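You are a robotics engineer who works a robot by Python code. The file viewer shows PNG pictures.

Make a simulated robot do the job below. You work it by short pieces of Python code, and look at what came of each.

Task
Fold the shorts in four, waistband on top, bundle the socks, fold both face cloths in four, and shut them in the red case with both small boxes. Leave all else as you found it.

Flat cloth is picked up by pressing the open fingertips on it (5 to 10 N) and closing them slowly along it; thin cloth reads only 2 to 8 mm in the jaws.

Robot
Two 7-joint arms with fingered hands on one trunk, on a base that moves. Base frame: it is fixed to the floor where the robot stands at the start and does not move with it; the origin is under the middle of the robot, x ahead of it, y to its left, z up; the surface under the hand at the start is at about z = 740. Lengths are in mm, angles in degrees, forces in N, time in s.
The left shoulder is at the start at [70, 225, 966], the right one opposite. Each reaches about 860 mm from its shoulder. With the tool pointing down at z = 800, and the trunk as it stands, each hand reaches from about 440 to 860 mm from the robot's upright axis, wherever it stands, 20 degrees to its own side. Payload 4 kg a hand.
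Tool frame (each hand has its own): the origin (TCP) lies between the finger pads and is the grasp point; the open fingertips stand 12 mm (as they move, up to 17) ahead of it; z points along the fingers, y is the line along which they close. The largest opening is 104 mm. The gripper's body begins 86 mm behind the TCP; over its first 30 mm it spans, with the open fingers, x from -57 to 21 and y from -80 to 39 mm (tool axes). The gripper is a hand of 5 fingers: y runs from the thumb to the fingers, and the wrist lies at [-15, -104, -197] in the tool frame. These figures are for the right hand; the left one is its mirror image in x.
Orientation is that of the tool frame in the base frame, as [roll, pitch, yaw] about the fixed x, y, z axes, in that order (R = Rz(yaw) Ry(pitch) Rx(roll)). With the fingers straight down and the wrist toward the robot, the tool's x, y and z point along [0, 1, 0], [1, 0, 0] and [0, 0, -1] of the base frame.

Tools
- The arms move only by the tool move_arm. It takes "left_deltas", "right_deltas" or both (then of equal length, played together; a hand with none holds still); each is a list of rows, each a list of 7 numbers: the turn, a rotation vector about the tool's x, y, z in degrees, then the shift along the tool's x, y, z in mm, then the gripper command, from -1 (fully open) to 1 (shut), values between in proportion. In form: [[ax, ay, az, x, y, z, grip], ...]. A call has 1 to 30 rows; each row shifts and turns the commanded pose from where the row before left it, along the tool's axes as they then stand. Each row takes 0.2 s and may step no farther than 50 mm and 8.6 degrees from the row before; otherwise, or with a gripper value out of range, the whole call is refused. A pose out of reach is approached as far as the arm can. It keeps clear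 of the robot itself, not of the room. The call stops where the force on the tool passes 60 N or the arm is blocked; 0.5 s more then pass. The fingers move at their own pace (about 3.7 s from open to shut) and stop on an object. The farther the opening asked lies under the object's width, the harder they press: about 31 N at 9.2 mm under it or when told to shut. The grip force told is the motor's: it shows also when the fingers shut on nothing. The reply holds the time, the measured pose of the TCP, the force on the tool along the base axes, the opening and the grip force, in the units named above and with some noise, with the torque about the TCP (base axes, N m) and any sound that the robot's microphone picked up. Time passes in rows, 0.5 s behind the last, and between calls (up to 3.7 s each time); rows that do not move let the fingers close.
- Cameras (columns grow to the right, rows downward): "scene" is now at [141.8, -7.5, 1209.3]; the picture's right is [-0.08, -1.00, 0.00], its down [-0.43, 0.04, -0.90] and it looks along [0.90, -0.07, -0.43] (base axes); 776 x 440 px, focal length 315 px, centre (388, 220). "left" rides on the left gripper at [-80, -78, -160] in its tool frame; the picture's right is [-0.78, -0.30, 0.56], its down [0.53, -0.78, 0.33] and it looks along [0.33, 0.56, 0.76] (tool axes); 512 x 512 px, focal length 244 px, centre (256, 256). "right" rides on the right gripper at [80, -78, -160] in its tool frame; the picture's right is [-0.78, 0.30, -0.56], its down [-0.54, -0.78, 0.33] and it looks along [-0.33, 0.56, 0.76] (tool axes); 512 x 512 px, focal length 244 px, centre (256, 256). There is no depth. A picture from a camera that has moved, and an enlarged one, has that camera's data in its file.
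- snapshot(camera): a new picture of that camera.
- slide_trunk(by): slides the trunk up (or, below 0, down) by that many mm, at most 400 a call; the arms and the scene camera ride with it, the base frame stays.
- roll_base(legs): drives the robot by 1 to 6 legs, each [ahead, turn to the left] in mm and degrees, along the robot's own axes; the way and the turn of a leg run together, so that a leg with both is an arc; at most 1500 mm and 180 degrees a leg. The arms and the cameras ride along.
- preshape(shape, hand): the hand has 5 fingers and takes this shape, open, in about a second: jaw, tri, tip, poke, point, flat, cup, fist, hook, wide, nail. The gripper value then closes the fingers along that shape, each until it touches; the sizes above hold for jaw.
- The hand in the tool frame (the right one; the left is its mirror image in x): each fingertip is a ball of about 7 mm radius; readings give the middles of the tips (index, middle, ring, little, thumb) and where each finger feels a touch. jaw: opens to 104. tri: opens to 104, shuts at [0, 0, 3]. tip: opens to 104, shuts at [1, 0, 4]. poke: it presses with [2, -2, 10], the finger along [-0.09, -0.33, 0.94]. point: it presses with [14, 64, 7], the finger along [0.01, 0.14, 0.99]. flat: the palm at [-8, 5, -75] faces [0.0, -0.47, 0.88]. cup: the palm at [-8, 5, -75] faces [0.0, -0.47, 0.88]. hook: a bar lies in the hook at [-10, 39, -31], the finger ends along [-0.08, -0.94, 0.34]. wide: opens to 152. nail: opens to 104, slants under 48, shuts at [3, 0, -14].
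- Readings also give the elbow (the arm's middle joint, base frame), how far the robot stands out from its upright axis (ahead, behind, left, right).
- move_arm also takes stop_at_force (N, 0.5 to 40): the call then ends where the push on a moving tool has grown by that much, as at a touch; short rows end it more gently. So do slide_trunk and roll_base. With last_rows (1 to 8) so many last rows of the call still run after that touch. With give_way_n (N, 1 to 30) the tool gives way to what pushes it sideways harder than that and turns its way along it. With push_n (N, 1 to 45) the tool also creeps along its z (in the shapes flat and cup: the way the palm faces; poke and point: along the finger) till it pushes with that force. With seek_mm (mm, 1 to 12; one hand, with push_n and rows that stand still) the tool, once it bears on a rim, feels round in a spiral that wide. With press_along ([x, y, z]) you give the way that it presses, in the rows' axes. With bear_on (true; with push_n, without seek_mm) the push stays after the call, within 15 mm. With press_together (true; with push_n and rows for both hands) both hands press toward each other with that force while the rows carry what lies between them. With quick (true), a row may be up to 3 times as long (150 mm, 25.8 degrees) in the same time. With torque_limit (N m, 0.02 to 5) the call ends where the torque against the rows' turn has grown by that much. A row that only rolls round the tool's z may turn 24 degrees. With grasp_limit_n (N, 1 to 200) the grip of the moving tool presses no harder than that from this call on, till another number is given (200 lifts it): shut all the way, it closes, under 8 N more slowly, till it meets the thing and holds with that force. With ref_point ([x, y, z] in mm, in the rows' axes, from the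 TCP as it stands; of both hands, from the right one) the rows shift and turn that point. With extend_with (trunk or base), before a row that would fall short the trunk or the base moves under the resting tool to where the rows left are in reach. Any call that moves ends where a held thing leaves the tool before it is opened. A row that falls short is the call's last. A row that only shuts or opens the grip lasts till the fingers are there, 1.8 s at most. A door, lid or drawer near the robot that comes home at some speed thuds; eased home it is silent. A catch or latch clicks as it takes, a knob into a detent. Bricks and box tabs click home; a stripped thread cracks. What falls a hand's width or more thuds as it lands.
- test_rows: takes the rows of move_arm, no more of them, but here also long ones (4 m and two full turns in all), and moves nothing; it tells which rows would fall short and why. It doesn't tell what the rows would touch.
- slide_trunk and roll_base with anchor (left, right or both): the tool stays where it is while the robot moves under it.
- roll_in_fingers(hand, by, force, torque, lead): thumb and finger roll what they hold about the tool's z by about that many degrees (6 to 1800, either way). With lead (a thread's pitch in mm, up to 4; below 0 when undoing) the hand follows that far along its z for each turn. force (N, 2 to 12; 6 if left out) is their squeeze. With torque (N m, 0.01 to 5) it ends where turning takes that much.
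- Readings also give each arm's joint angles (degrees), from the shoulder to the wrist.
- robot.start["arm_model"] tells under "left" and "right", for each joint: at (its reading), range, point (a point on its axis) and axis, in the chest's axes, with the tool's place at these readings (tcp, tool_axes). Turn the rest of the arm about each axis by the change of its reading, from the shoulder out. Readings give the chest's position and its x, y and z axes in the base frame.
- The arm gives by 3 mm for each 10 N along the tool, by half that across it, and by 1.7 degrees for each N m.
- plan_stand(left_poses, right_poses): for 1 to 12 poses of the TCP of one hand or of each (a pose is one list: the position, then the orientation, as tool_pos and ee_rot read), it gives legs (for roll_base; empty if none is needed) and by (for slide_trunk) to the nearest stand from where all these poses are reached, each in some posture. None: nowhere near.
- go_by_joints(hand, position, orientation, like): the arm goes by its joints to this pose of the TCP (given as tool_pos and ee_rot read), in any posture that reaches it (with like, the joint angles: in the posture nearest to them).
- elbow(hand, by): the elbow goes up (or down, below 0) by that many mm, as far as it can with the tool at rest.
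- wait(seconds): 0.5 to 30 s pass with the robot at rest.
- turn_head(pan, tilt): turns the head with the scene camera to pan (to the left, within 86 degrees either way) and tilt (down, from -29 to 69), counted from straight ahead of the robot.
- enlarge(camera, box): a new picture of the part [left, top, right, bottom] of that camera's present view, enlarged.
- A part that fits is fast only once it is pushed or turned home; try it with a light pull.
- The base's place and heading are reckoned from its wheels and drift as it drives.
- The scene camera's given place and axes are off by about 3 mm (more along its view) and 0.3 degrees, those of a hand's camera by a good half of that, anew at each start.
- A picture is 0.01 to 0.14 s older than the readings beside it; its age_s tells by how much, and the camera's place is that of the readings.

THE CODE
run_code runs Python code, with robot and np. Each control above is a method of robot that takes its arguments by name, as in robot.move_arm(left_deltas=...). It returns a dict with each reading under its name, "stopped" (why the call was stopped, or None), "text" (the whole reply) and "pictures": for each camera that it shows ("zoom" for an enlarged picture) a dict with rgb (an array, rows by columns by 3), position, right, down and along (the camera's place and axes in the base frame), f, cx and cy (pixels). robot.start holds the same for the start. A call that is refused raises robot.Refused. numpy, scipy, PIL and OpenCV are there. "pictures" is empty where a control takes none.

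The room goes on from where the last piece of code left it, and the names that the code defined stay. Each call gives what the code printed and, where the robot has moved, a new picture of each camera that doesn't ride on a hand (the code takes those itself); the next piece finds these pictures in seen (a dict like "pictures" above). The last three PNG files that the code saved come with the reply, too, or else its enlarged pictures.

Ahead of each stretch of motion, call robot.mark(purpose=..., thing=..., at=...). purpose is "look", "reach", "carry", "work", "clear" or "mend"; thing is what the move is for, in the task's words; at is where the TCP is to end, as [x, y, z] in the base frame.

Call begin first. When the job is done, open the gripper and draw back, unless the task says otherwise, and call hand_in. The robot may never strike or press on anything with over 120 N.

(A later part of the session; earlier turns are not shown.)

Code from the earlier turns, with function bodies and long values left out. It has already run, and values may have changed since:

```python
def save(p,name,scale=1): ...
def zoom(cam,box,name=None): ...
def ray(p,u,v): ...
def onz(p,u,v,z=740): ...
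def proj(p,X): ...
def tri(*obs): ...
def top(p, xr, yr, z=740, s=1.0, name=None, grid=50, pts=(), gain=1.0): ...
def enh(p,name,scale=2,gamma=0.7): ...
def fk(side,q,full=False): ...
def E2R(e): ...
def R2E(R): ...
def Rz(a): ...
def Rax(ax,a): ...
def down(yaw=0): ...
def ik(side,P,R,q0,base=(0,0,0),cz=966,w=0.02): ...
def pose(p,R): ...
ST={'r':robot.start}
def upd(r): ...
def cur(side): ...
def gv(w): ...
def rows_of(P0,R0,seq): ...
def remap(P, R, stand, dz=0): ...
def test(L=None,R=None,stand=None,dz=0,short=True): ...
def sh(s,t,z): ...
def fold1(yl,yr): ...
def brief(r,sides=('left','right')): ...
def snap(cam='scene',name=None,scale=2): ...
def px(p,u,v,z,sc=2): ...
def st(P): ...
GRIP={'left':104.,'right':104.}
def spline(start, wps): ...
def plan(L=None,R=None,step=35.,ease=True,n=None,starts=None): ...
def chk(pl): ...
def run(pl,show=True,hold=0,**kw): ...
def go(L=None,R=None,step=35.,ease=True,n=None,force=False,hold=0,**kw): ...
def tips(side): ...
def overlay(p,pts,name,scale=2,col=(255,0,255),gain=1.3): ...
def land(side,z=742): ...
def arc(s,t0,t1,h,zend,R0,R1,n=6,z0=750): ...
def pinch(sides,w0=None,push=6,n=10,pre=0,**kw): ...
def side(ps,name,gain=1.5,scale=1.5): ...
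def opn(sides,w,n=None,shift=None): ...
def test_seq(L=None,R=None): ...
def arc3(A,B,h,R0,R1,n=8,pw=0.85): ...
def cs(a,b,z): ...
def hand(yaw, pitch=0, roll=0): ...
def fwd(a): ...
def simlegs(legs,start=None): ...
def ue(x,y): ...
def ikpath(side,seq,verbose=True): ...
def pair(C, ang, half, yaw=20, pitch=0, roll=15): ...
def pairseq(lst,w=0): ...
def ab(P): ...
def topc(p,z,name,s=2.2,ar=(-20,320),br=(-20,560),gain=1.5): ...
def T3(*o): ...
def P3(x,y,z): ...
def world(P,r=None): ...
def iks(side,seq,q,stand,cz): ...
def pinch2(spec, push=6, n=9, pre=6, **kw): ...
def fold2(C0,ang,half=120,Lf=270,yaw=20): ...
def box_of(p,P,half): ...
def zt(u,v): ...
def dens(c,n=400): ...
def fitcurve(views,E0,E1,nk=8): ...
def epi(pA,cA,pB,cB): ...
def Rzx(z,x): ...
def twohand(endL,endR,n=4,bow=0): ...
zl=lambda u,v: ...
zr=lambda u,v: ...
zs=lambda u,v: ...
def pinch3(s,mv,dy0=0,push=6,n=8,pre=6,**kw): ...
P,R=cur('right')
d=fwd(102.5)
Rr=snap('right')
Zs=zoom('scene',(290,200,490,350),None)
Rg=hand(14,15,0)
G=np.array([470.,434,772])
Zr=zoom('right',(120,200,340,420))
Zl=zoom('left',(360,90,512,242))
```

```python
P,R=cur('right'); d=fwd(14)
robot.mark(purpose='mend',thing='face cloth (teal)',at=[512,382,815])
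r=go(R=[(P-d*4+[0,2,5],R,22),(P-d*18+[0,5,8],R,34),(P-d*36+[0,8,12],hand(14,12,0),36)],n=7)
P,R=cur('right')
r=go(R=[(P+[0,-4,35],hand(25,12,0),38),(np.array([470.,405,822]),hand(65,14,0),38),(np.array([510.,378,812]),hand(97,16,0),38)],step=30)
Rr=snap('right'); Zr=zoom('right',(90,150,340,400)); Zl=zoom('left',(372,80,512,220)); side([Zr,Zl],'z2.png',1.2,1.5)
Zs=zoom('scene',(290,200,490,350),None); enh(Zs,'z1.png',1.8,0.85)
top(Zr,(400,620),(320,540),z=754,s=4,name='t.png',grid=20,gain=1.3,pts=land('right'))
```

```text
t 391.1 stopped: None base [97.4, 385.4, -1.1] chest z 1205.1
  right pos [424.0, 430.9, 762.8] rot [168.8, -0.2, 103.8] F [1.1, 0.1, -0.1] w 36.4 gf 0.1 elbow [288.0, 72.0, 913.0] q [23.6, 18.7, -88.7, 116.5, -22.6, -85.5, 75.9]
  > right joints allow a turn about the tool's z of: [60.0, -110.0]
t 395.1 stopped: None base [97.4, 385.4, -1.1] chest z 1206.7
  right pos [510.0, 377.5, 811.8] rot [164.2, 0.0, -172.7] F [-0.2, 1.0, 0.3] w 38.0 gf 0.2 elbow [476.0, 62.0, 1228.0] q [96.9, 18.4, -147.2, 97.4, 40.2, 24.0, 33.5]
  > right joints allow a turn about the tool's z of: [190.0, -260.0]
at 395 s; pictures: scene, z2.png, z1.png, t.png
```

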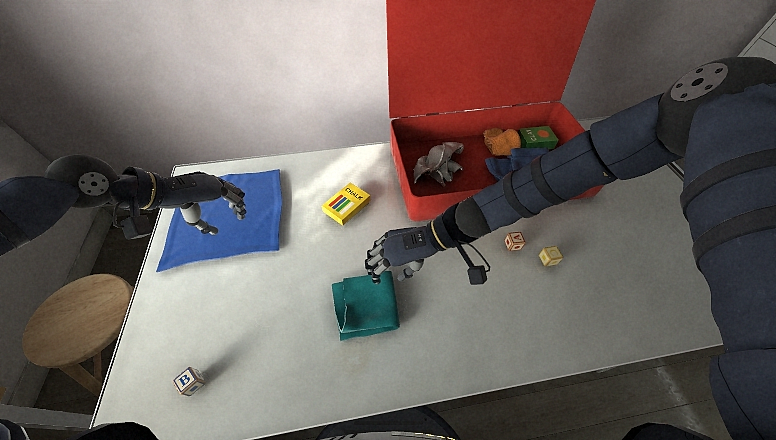

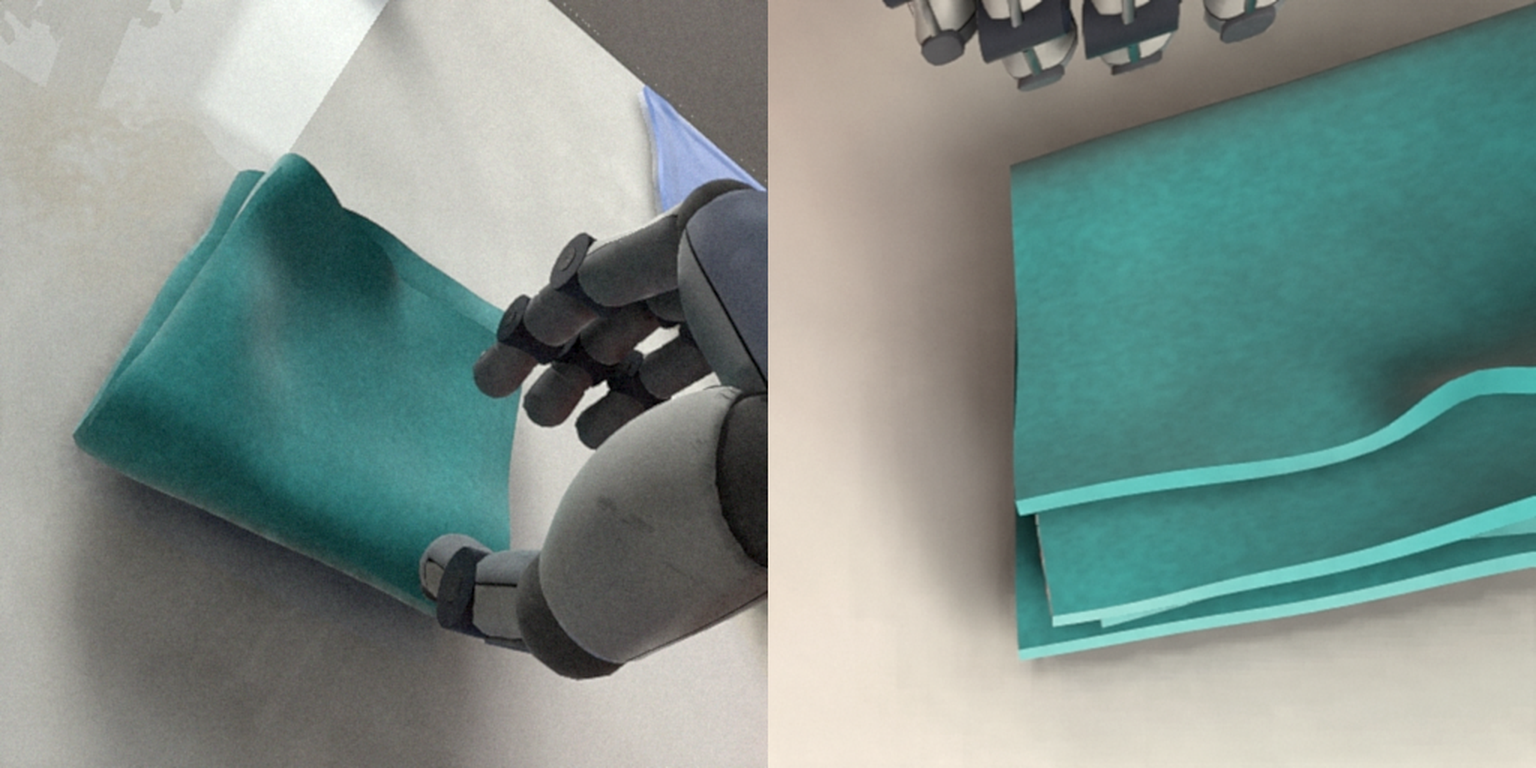

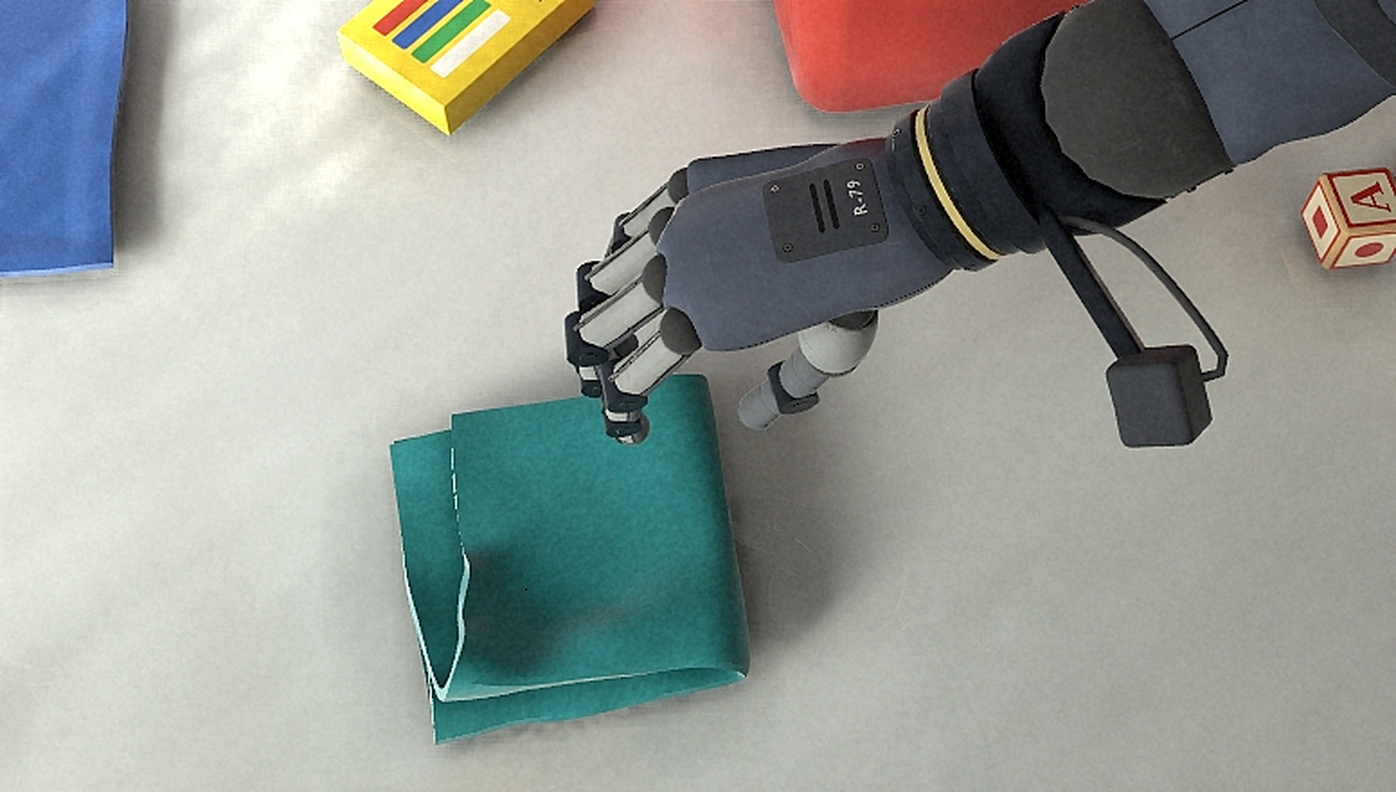

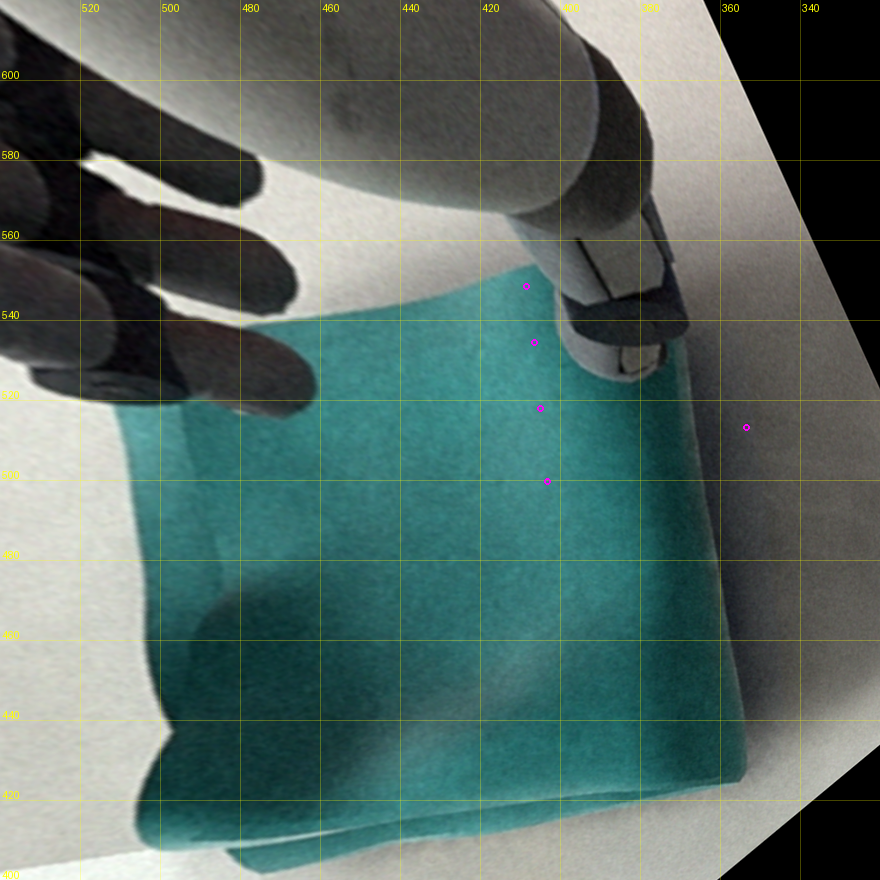

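```python
def scoop(side_,nose,yaw,pitch=27,w0=36,s0=-10,s1=10,zt=742.,n=5):
    # thumb slides along the table from s0 to s1 (past the nose); the fingertips stay put and sink
    R=hand(yaw,pitch,0); d=fwd(yaw); N=np.array([nose[0],nose[1],zt+7.3]); out=[]
    for s in np.linspace(s0,s1,n+1):
        w=w0-(s-s0)/np.cos(np.radians(pitch))
        out.append((N+d*s-R@np.array([0,-(w/2+7.5),2.7]),R,w))
    return out
SC=scoop('right',(485.5,362),98)
print([(p.round(1),round(w)) for p,_,w in SC])
robot.mark(purpose='reach',thing='face cloth (teal)',at=SC[0][0].round().tolist())
r=go(R=[(SC[0][0]+[1,-1,22],SC[0][1],36),SC[0]],step=14,hold=2)
print(tips('right').round(1))
Zr=zoom('right',(120,200,340,420)); Zs=zoom('scene',(310,230,460,350),None); enh(Zs,'z1.png',1.8,0.85); enh(Zr,'z2.png',1.6,0.85)
```

```text
[(array([483.9, 373.4, 763.3]), 36), (array([483.6, 375.4, 762.3]), 32), (array([483.3, 377.3, 761.2]), 27), (array([483.1, 379.3, 760.2]), 23), (array([482.8, 381.3, 759.2]), 18), (array([482.5, 383.3, 758.2]), 14)]
t 397.2 stopped: None base [97.4, 385.4, -1.1] chest z 1205.0
  right pos [483.7, 373.9, 763.6] rot [153.2, -0.2, -171.9] F [1.5, 1.0, 2.0] w 36.4 gf 0.1 elbow [444.0, 7.0, 1126.0] q [77.1, 29.3, -132.8, 90.3, 20.3, 29.6, 36.7]
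  > left_mean force: [-0.08, -0.37, -1.15]
  > right_mean force: [1.51, 1.25, 1.37]
  > right_touch: [-, -, -, -, [3.6, -28.3, 11.1]]
  > right joints allow a turn about the tool's z of: [170.0, -240.0]
[[474.9 396.7 771. ]
 [491.1 399.1 771.9]
 [507.3 400.7 775.2]
 [522.5 398.7 786.6]
 [486.9 353.3 749.4]]
at 397 s; pictures: scene, z1.png, z2.png
```

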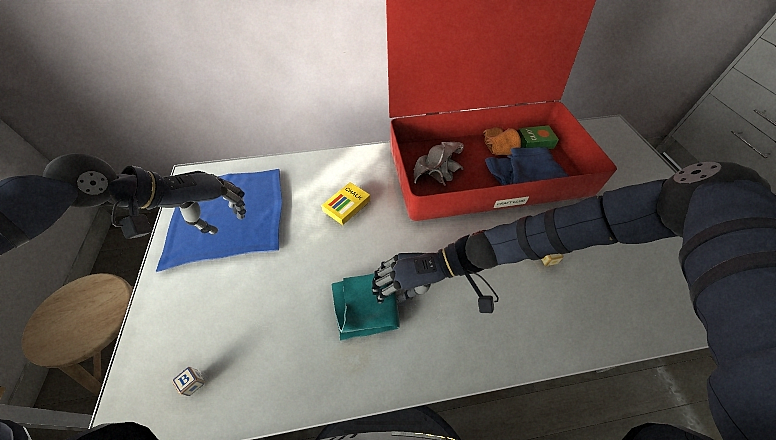

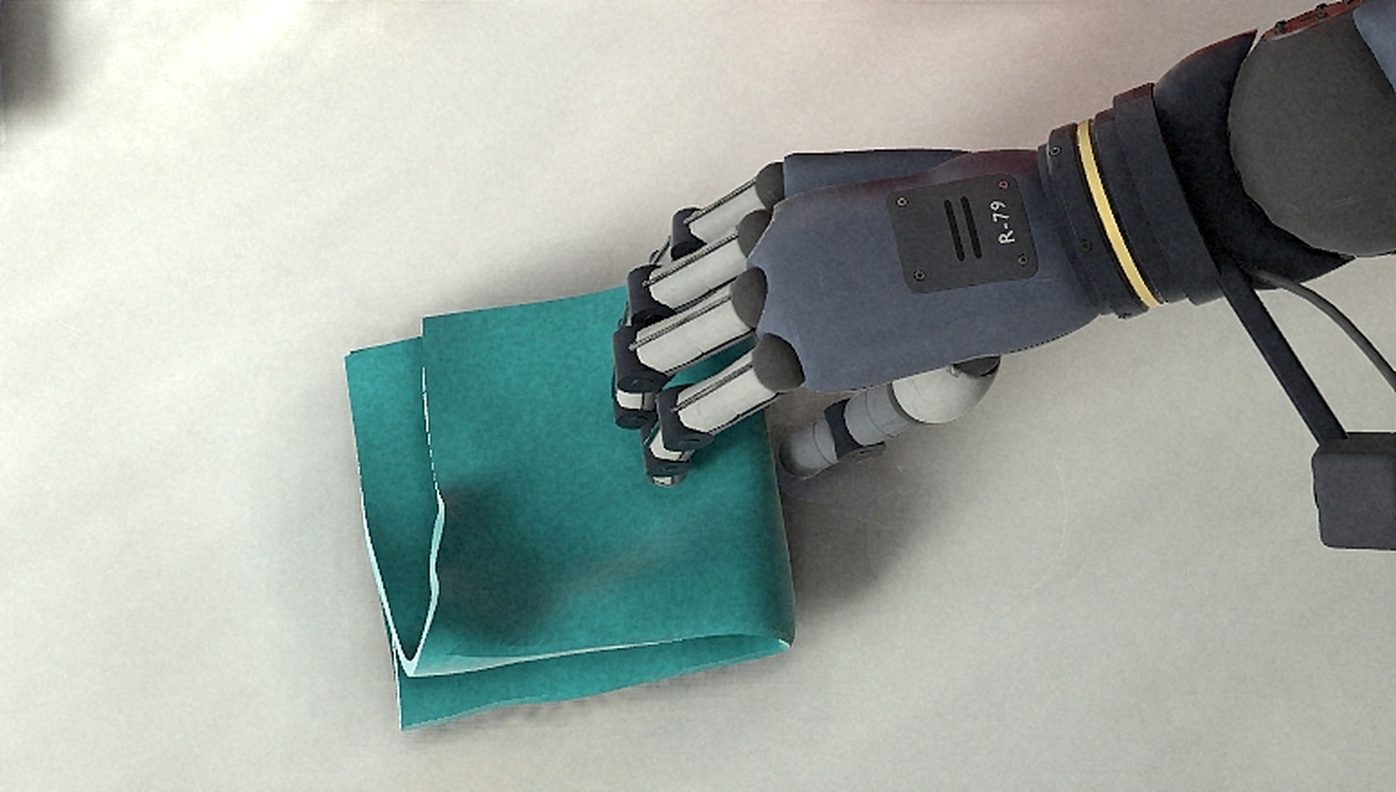

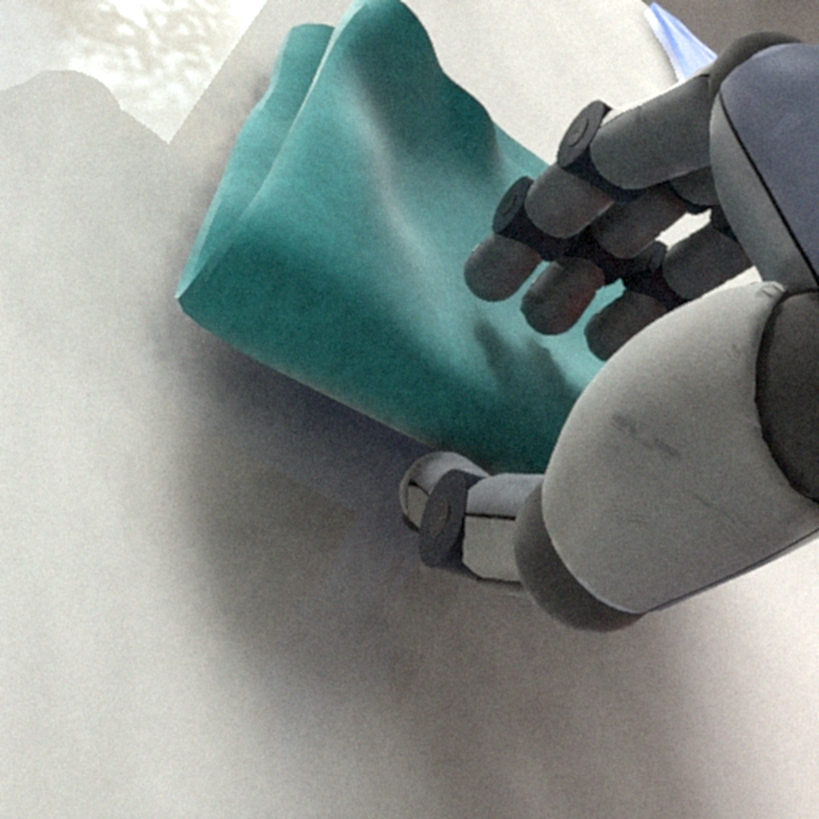

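```python
def runseq(side_,seq,tail=(),**kw):
    rows=rows_of(*cur(side_),[(p,R_,gv(w)) for p,R_,w in seq])+[[0,0,0,0,0,0,gv(w)] for w in tail]
    r=robot.move_arm(**{side_+'_deltas':rows},**kw); GRIP[side_]=tail[-1] if len(tail) else seq[-1][2]; brief(r,(side_,)); return r
r=runseq('right',[(p-[0,0,0.5],R_,w) for p,R_,w in SC[1:]],tail=(8,0,0),grasp_limit_n=12)
print(r['right_fingertips'],tips('right').round(1))
Zr=zoom('right',(120,200,340,420)); Zs=zoom('scene',(310,230,460,350),None); enh(Zs,'z1.png',1.8,0.85); Zl=zoom('left',(372,80,512,220)); side([Zr,Zl],'z2.png',1.2,1.5)
```

```text
t 399.3 stopped: None base [97.4, 385.4, -1.1] chest z 1205.0
  right pos [482.5, 383.5, 759.0] rot [152.6, -0.1, -172.0] F [1.1, -0.1, 3.6] w 15.1 gf 11.5 elbow [444.0, 13.0, 1118.0] q [75.6, 28.2, -131.7, 89.2, 20.6, 29.4, 36.2]
  > left_mean force: [-0.13, -0.49, -1.14]
  > right_mean force: [1.18, -0.25, 3.47]
  > right joints allow a turn about the tool's z of: [170.0, -240.0]
[[6.0, 12.8, 3.8], [-11.2, 14.6, 3.2], [-26.5, 11.4, 0.9], [-41.7, 12.2, -12.0], [-0.1, -6.7, 0.1]] [[474.7 395.7 761.5]
 [491.6 399.4 762.9]
 [507.3 397.6 763.4]
 [523.1 394.6 775.2]
 [483.4 377.7 755.8]]
at 399 s; pictures: scene, z1.png, z2.png
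```

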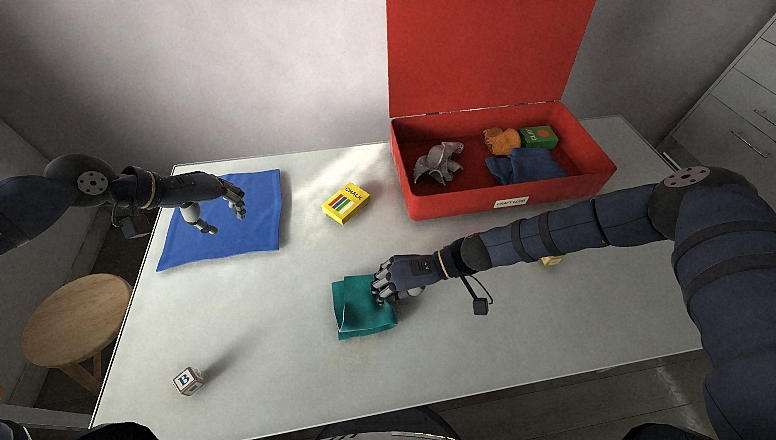

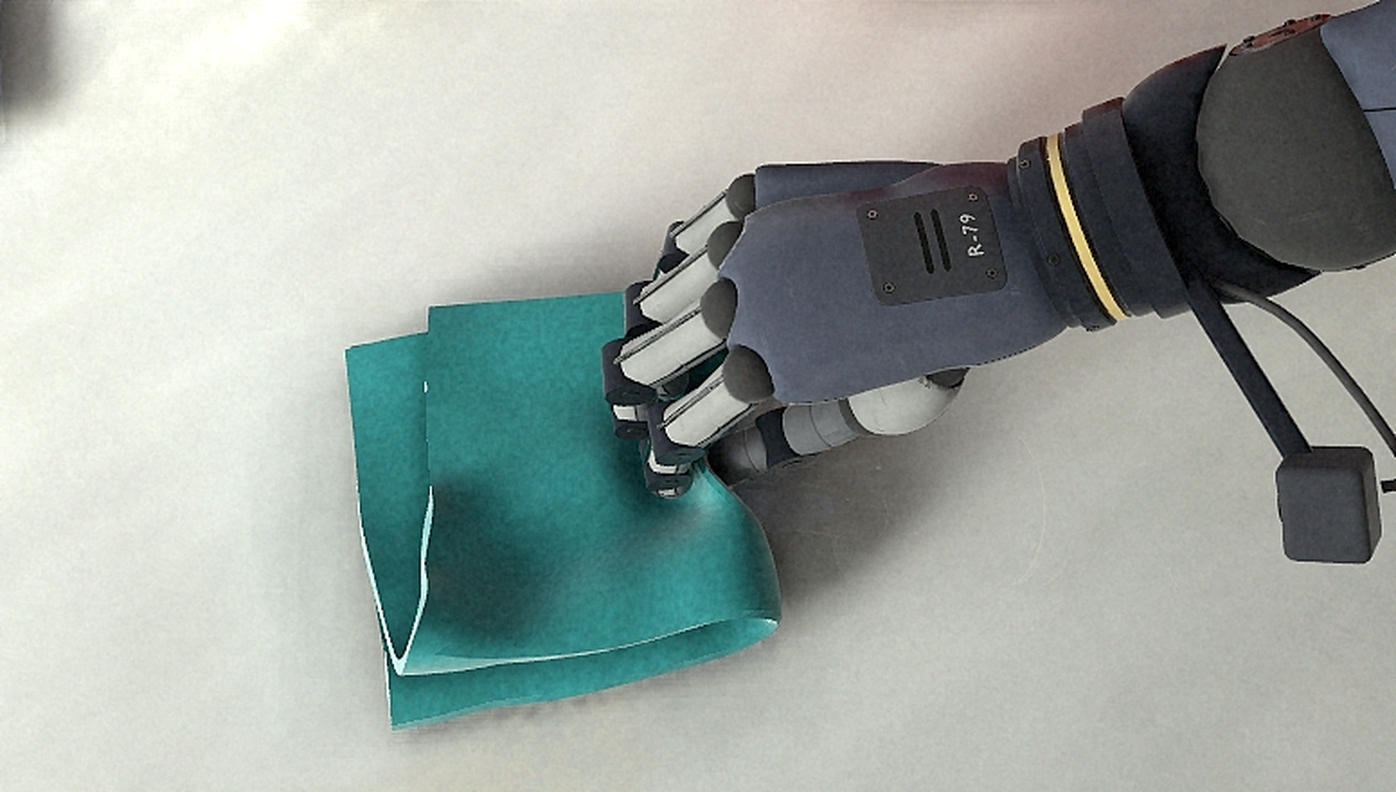

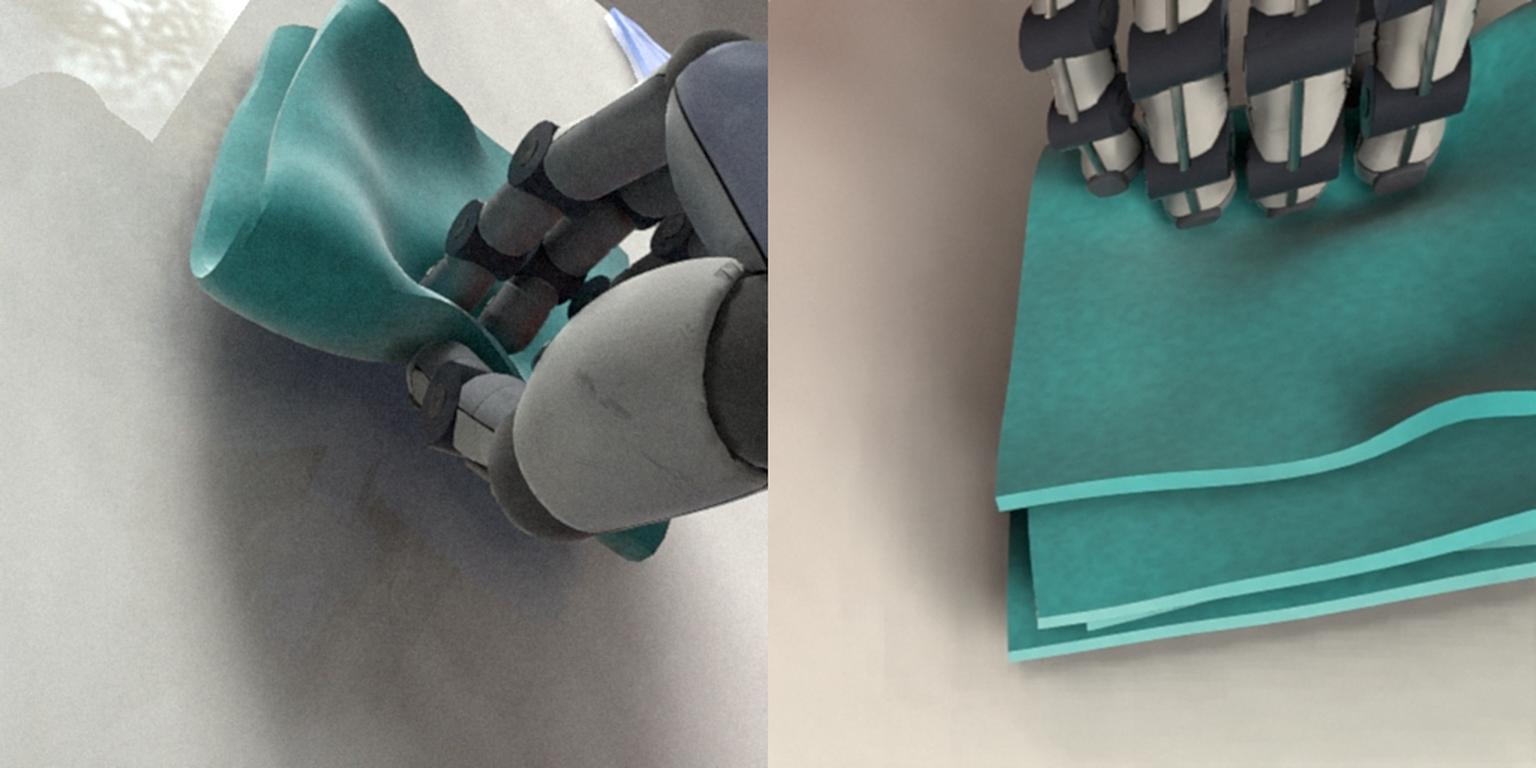

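```python
P,R=cur('right')
robot.mark(purpose='carry',thing='face cloth (teal)',at=cs(170,90,765).round().tolist())
r=go(R=[(P+[0,3,25],R,0),(P+[-2,14,68],hand(96,22,0),0)],step=16,hold=1)
Zr=zoom('right',(100,180,360,440)); Zs=zoom('scene',(310,230,460,350),None); enh(Zs,'z1.png',1.8,0.85); Zl=zoom('left',(372,40,512,220)); side([Zr,Zl],'z2.png',1.2,1.5)
```

```text
t 401.4 stopped: None base [97.4, 385.4, -1.1] chest z 1205.0
  right pos [479.8, 397.9, 825.1] rot [158.1, 0.4, -174.2] F [0.1, -0.3, -0.7] w 9.1 gf 12.4 elbow [455.0, 9.0, 1181.0] q [88.0, 28.8, -133.3, 103.8, 22.3, 16.2, 42.9]
  > right joints allow a turn about the tool's z of: [180.0, -170.0]
at 401 s; pictures: scene, z1.png, z2.png
```

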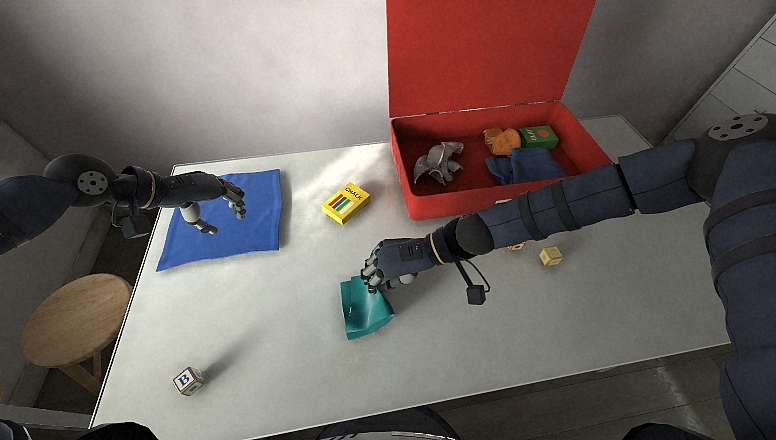

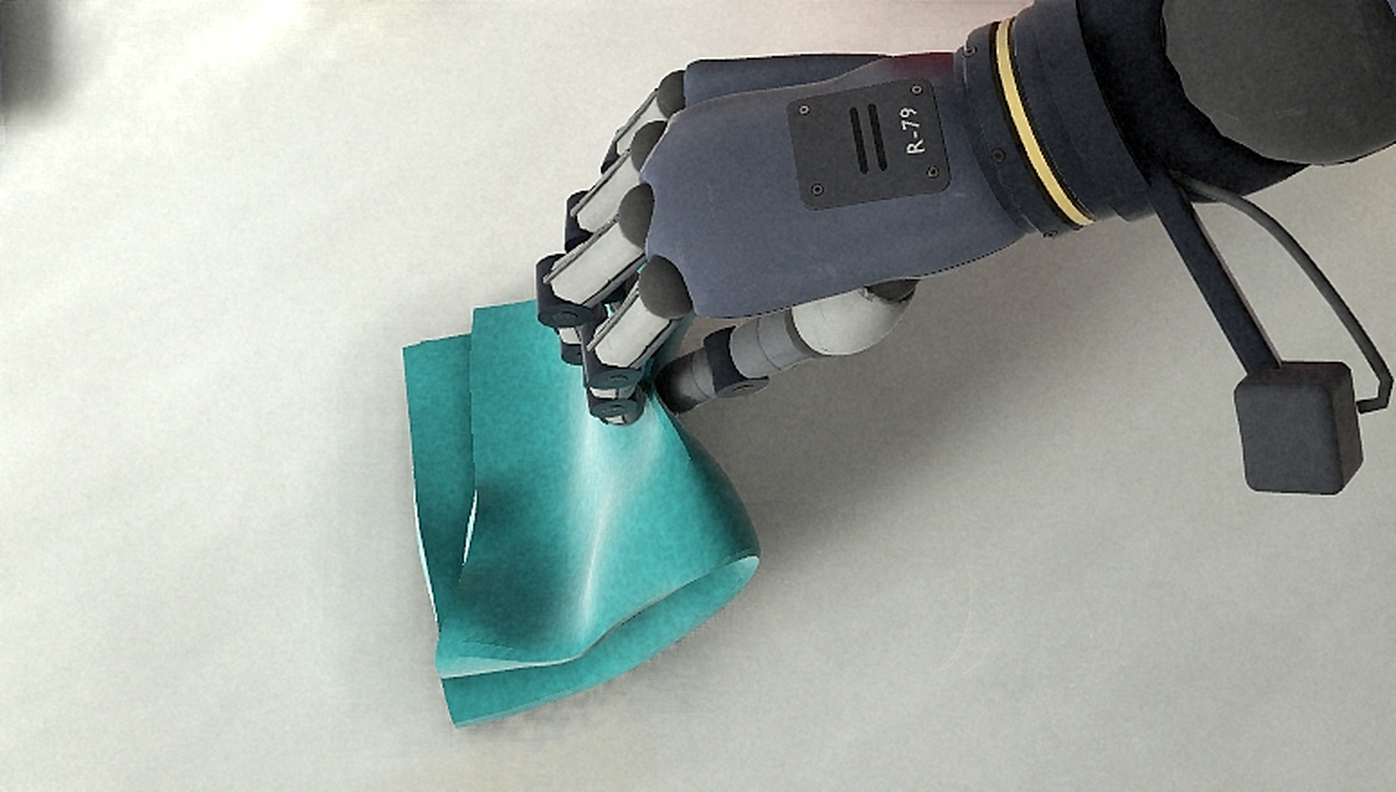

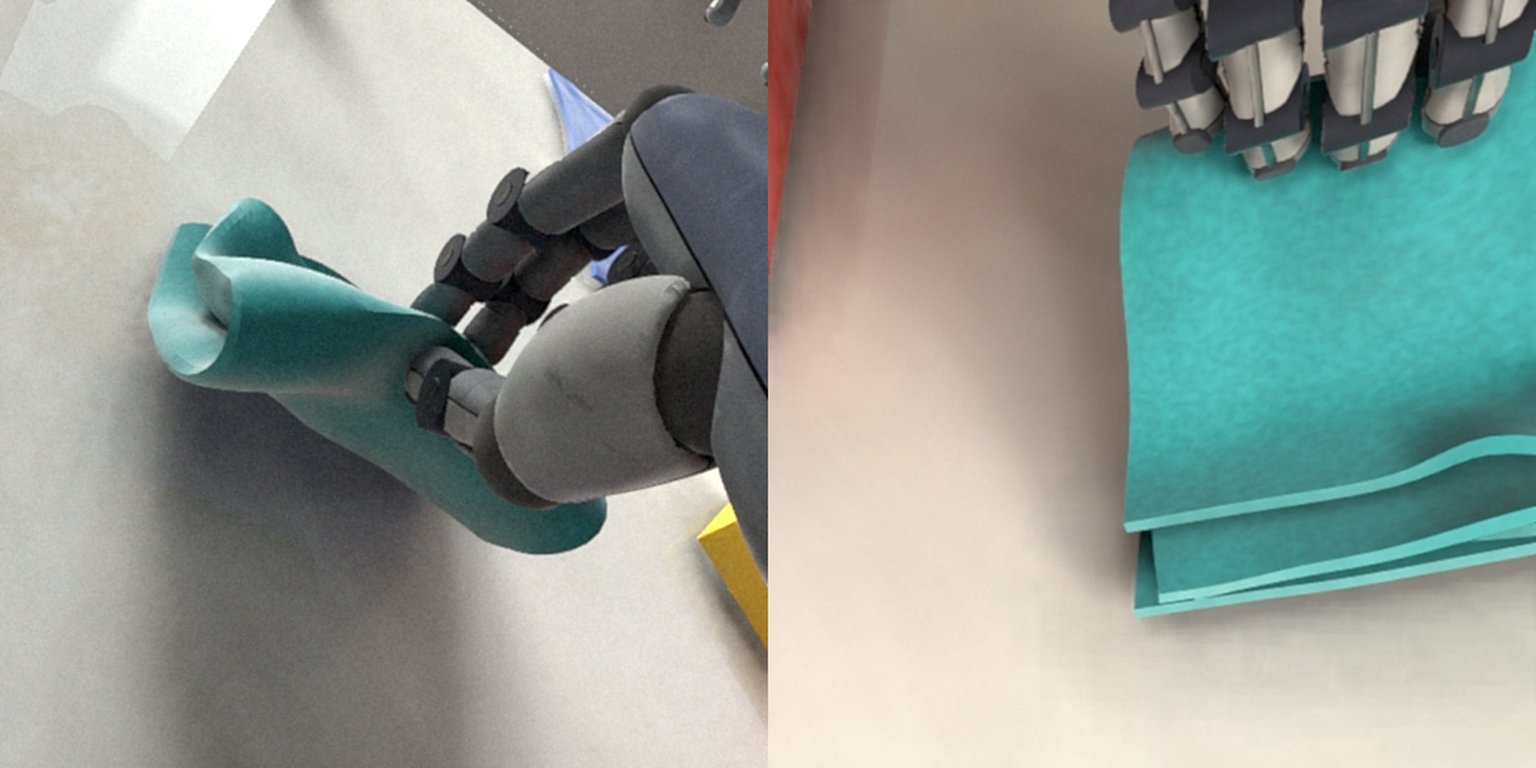

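```python
P,R=cur('right'); Pl,Rl=cur('left')
Rw=[(P+[-2,10,70],hand(92,16,0),0),(np.array([540.,350,1000]),hand(62,14,0),0),(np.array([680.,186,1100]),hand(28,16,0),0)]
Lw=[(Pl+[5,-5,35],Rl,30),(Pl+[35,-25,85],hand(-50,3,-6),30),(np.array([680.,640,1040]),hand(-52,2,-12),30)]
ikpath('right',Rw)
def roll_hand(yaw,pitch,roll): return hand(yaw,pitch,roll)
Rgl=hand(-68,0,-18); print('wrist offset',(Rgl@np.array([15,-104,-197])).round())
print(test(L=[(cs(60,60,900),Rgl),(cs(105,109,768),Rgl)],stand=(97.4,385.4,-14),dz=-115))
iks('left',[(cs(105,109,768),Rgl)],np.array(ST['r']['left_joint angles']),(97.4,385.4,-14),1090)
iks('right',[(cs(270,90,900),hand(8,25,0)),(cs(220,90,830),hand(8,25,0)),(cs(165,90,765),hand(8,25,0))],np.array([60,30,-60,60,30,-50,50]),(97.4,385.4,-14),1090)
```

```text
q [ 103.   26. -136.  115.   29.    7.   51.] err 0.0 0.0 elbow [ 459.   23. 1260.] wrist [ 498.  254. 1056.]
q [ 121.   38. -134.  126.   41.  -12.   64.] err 0.0 0.0 elbow [ 397.  -37. 1332.] wrist [ 483.  211. 1166.]
q [ 136.   50. -140.  111.   80.  -22.   41.] err 0.0 0.0 elbow [ 322.  -89. 1354.] wrist [ 550.  100. 1261.]
wrist offset [-82.  79. 192.]
every row is in reach
  q [ 73.   7. -80.  45.  68. -44. -20.] err 0.0 0.0 elbow [533. 531. 999.] wrist [740. 304. 960.]
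  q [ 83. -17. -71.   7.  62. -20.   7.] err 56.0 3.8 elbow [ 438.  187. 1058.] wrist [ 745.  222. 1028.]
  q [ 77. -17. -71.   7.  60. -17.   6.] err 21.1 1.3 elbow [ 433.  185. 1026.] wrist [736. 218. 965.]
  q [ 71. -17. -70.   5.  63. -12.   0.] err 13.0 0.7 elbow [425. 188. 993.] wrist [719. 213. 898.]
at 401 s; pictures: scene
```

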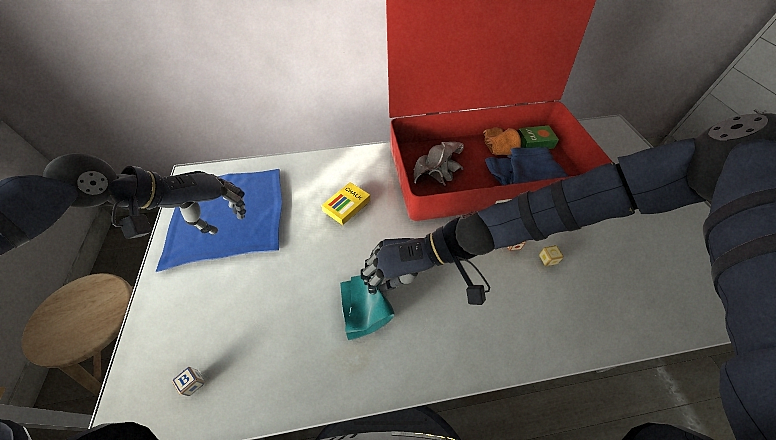

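```python
Rw=[(P+[-2,10,70],hand(92,16,0),0),(np.array([545.,340,995]),hand(60,14,0),0),(np.array([670.,150,1095]),hand(26,18,0),0)]
Lw=[(Pl+[5,-5,35],Rl,30),(Pl+[35,-35,85],hand(-50,3,-6),30),(np.array([680.,590,1040]),hand(-54,2,-12),30)]
r=go(L=Lw,R=Rw,step=34)
if r and not r['stopped']:
    robot.mark(purpose='reach',thing='face cloth (grey)',at=cs(105,109,768).round().tolist())
    r=robot.slide_trunk(by=-125); upd(r)
    r=robot.roll_base(legs=[[0,-8]]); brief(r)
    S=snap('scene','s.png',2); Ll=snap('left'); Rr=snap('right'); side([Ll,Rr],'z2.png',1.1,1.5)
```

```text
t 405.3 stopped: None base [97.4, 385.4, -1.1] chest z 1204.6
  left pos [679.4, 589.8, 1039.6] rot [178.0, -11.9, 36.4] F [0.5, -1.9, 0.9] w 30.4 gf 0.1 elbow [372.0, 868.0, 1152.0] q [72.4, 55.0, -61.9, 103.7, 78.3, -65.1, -11.1]
  right pos [671.5, 150.0, 1095.3] rot [162.5, 0.1, 116.0] F [0.3, -0.1, -2.3] w 4.7 gf 11.6 elbow [297.0, -130.0, 1282.0] q [122.7, 64.0, -121.2, 112.9, 75.8, -33.2, 32.8]
  > left joints allow a turn about the tool's z of: [160.0, -170.0]
  > right joints allow a turn about the tool's z of: [150.0, 0.0]
t 409.1 stopped: None base [94.9, 386.9, -9.0] chest z 1080.1
  left pos [701.9, 505.7, 915.1] rot [177.9, -11.8, 28.2] F [0.0, -1.2, 0.5] w 30.4 gf 0.1 elbow [437.0, 824.0, 1027.0] q [72.2, 55.0, -61.6, 103.7, 78.2, -65.2, -11.1]
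  right pos [632.5, 71.9, 970.5] rot [162.5, 0.2, 107.8] F [0.5, 0.3, -1.1] w 4.7 gf 12.1 elbow [222.0, -154.0, 1157.0] q [122.1, 64.0, -120.6, 112.9, 75.5, -33.4, 32.8]
at 410 s; pictures: scene, s.png, z2.png
```

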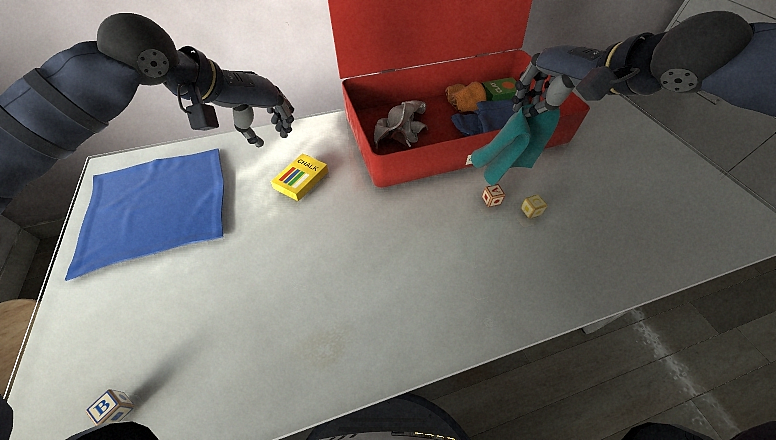

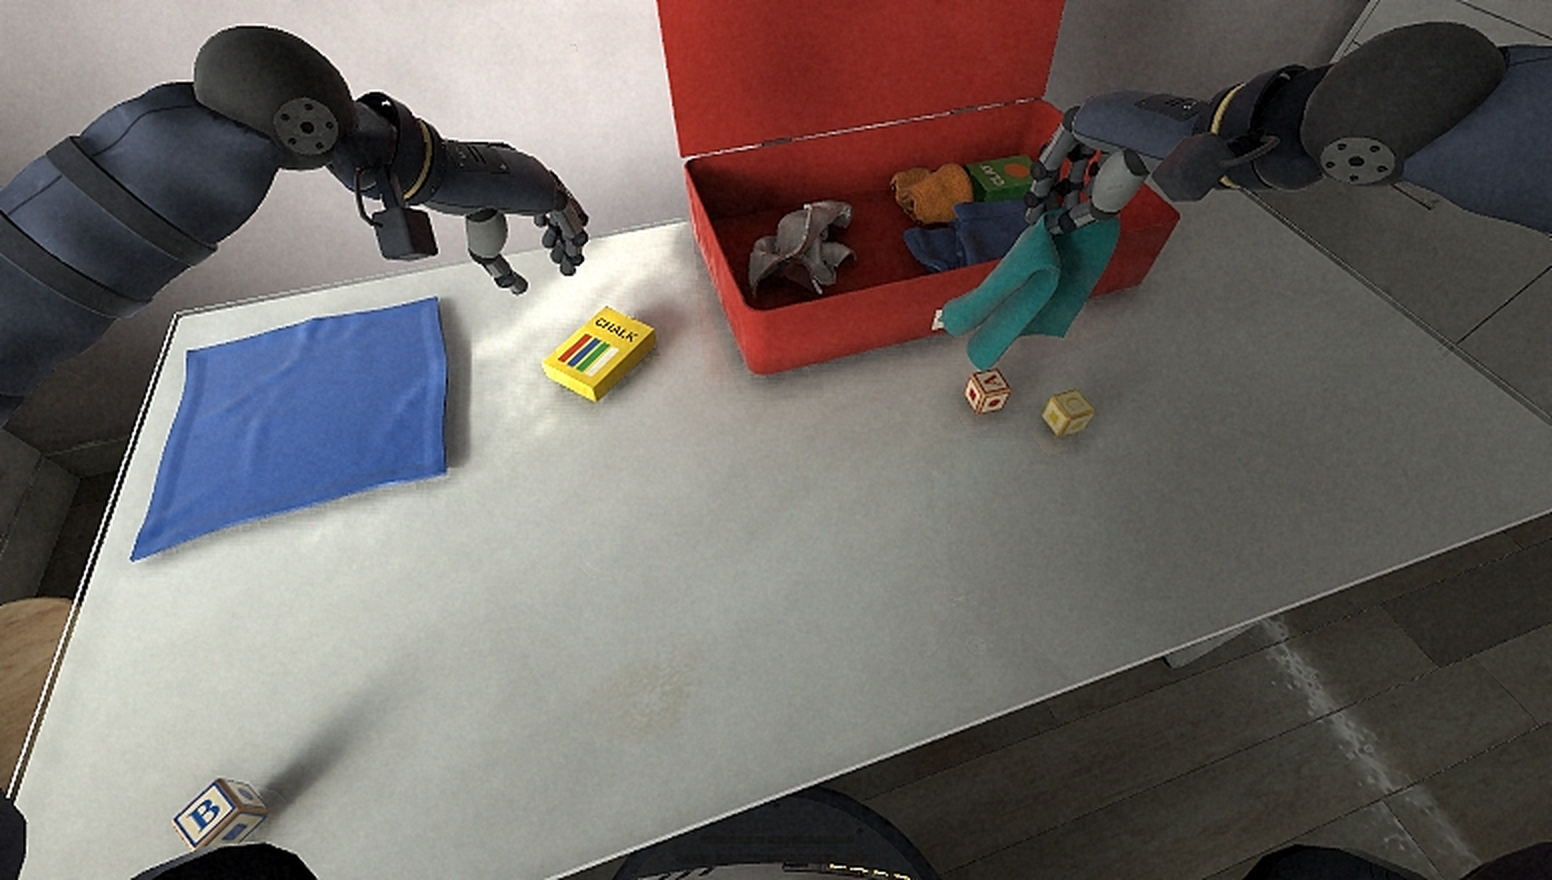

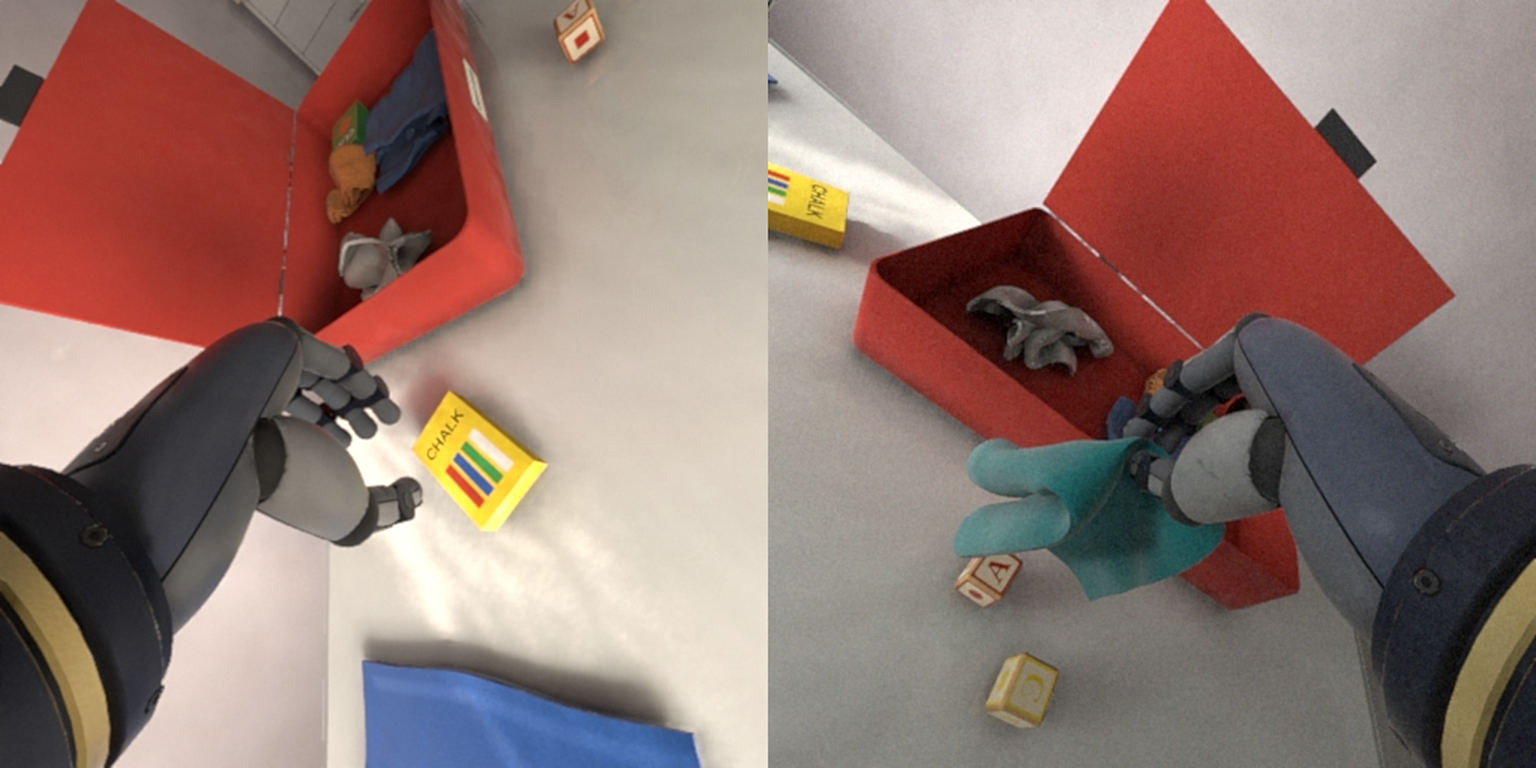

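```python
Z1=zoom('scene',(455,85,585,195),None); enh(Z1,'z1.png',1.6,0.8)
Z2=zoom('right',(110,250,330,420),None); Z3=zoom('right',(125,165,240,280),None); Z4=zoom('left',(205,125,305,225),None)
side([Z2,Z3,Z4],'z2.png',1.5,1.15)
Z5=zoom('scene',(365,92,440,155),None); enh(Z5,'z3.png',1.5,0.7)
for nm,(u,v) in dict(FL=(751,306),BL=(686,160),BR=(1047,101)).items(): print(nm,ab(px(S,u,v,838)).round())
print(ST['r']['right_fingertips'])
```

```text
FL [  7.   4. 838.]
BL [297.   1. 838.]
BR [293. 529. 838.]
[[7.1, 9.6, 3.9], [-10.6, 11.6, 3.7], [-26.3, 3.3, 0.4], [-41.6, 5.8, -11.8], [-3.4, -6.2, 1.8]]
at 410 s; pictures: z1.png, z2.png, z3.png
```

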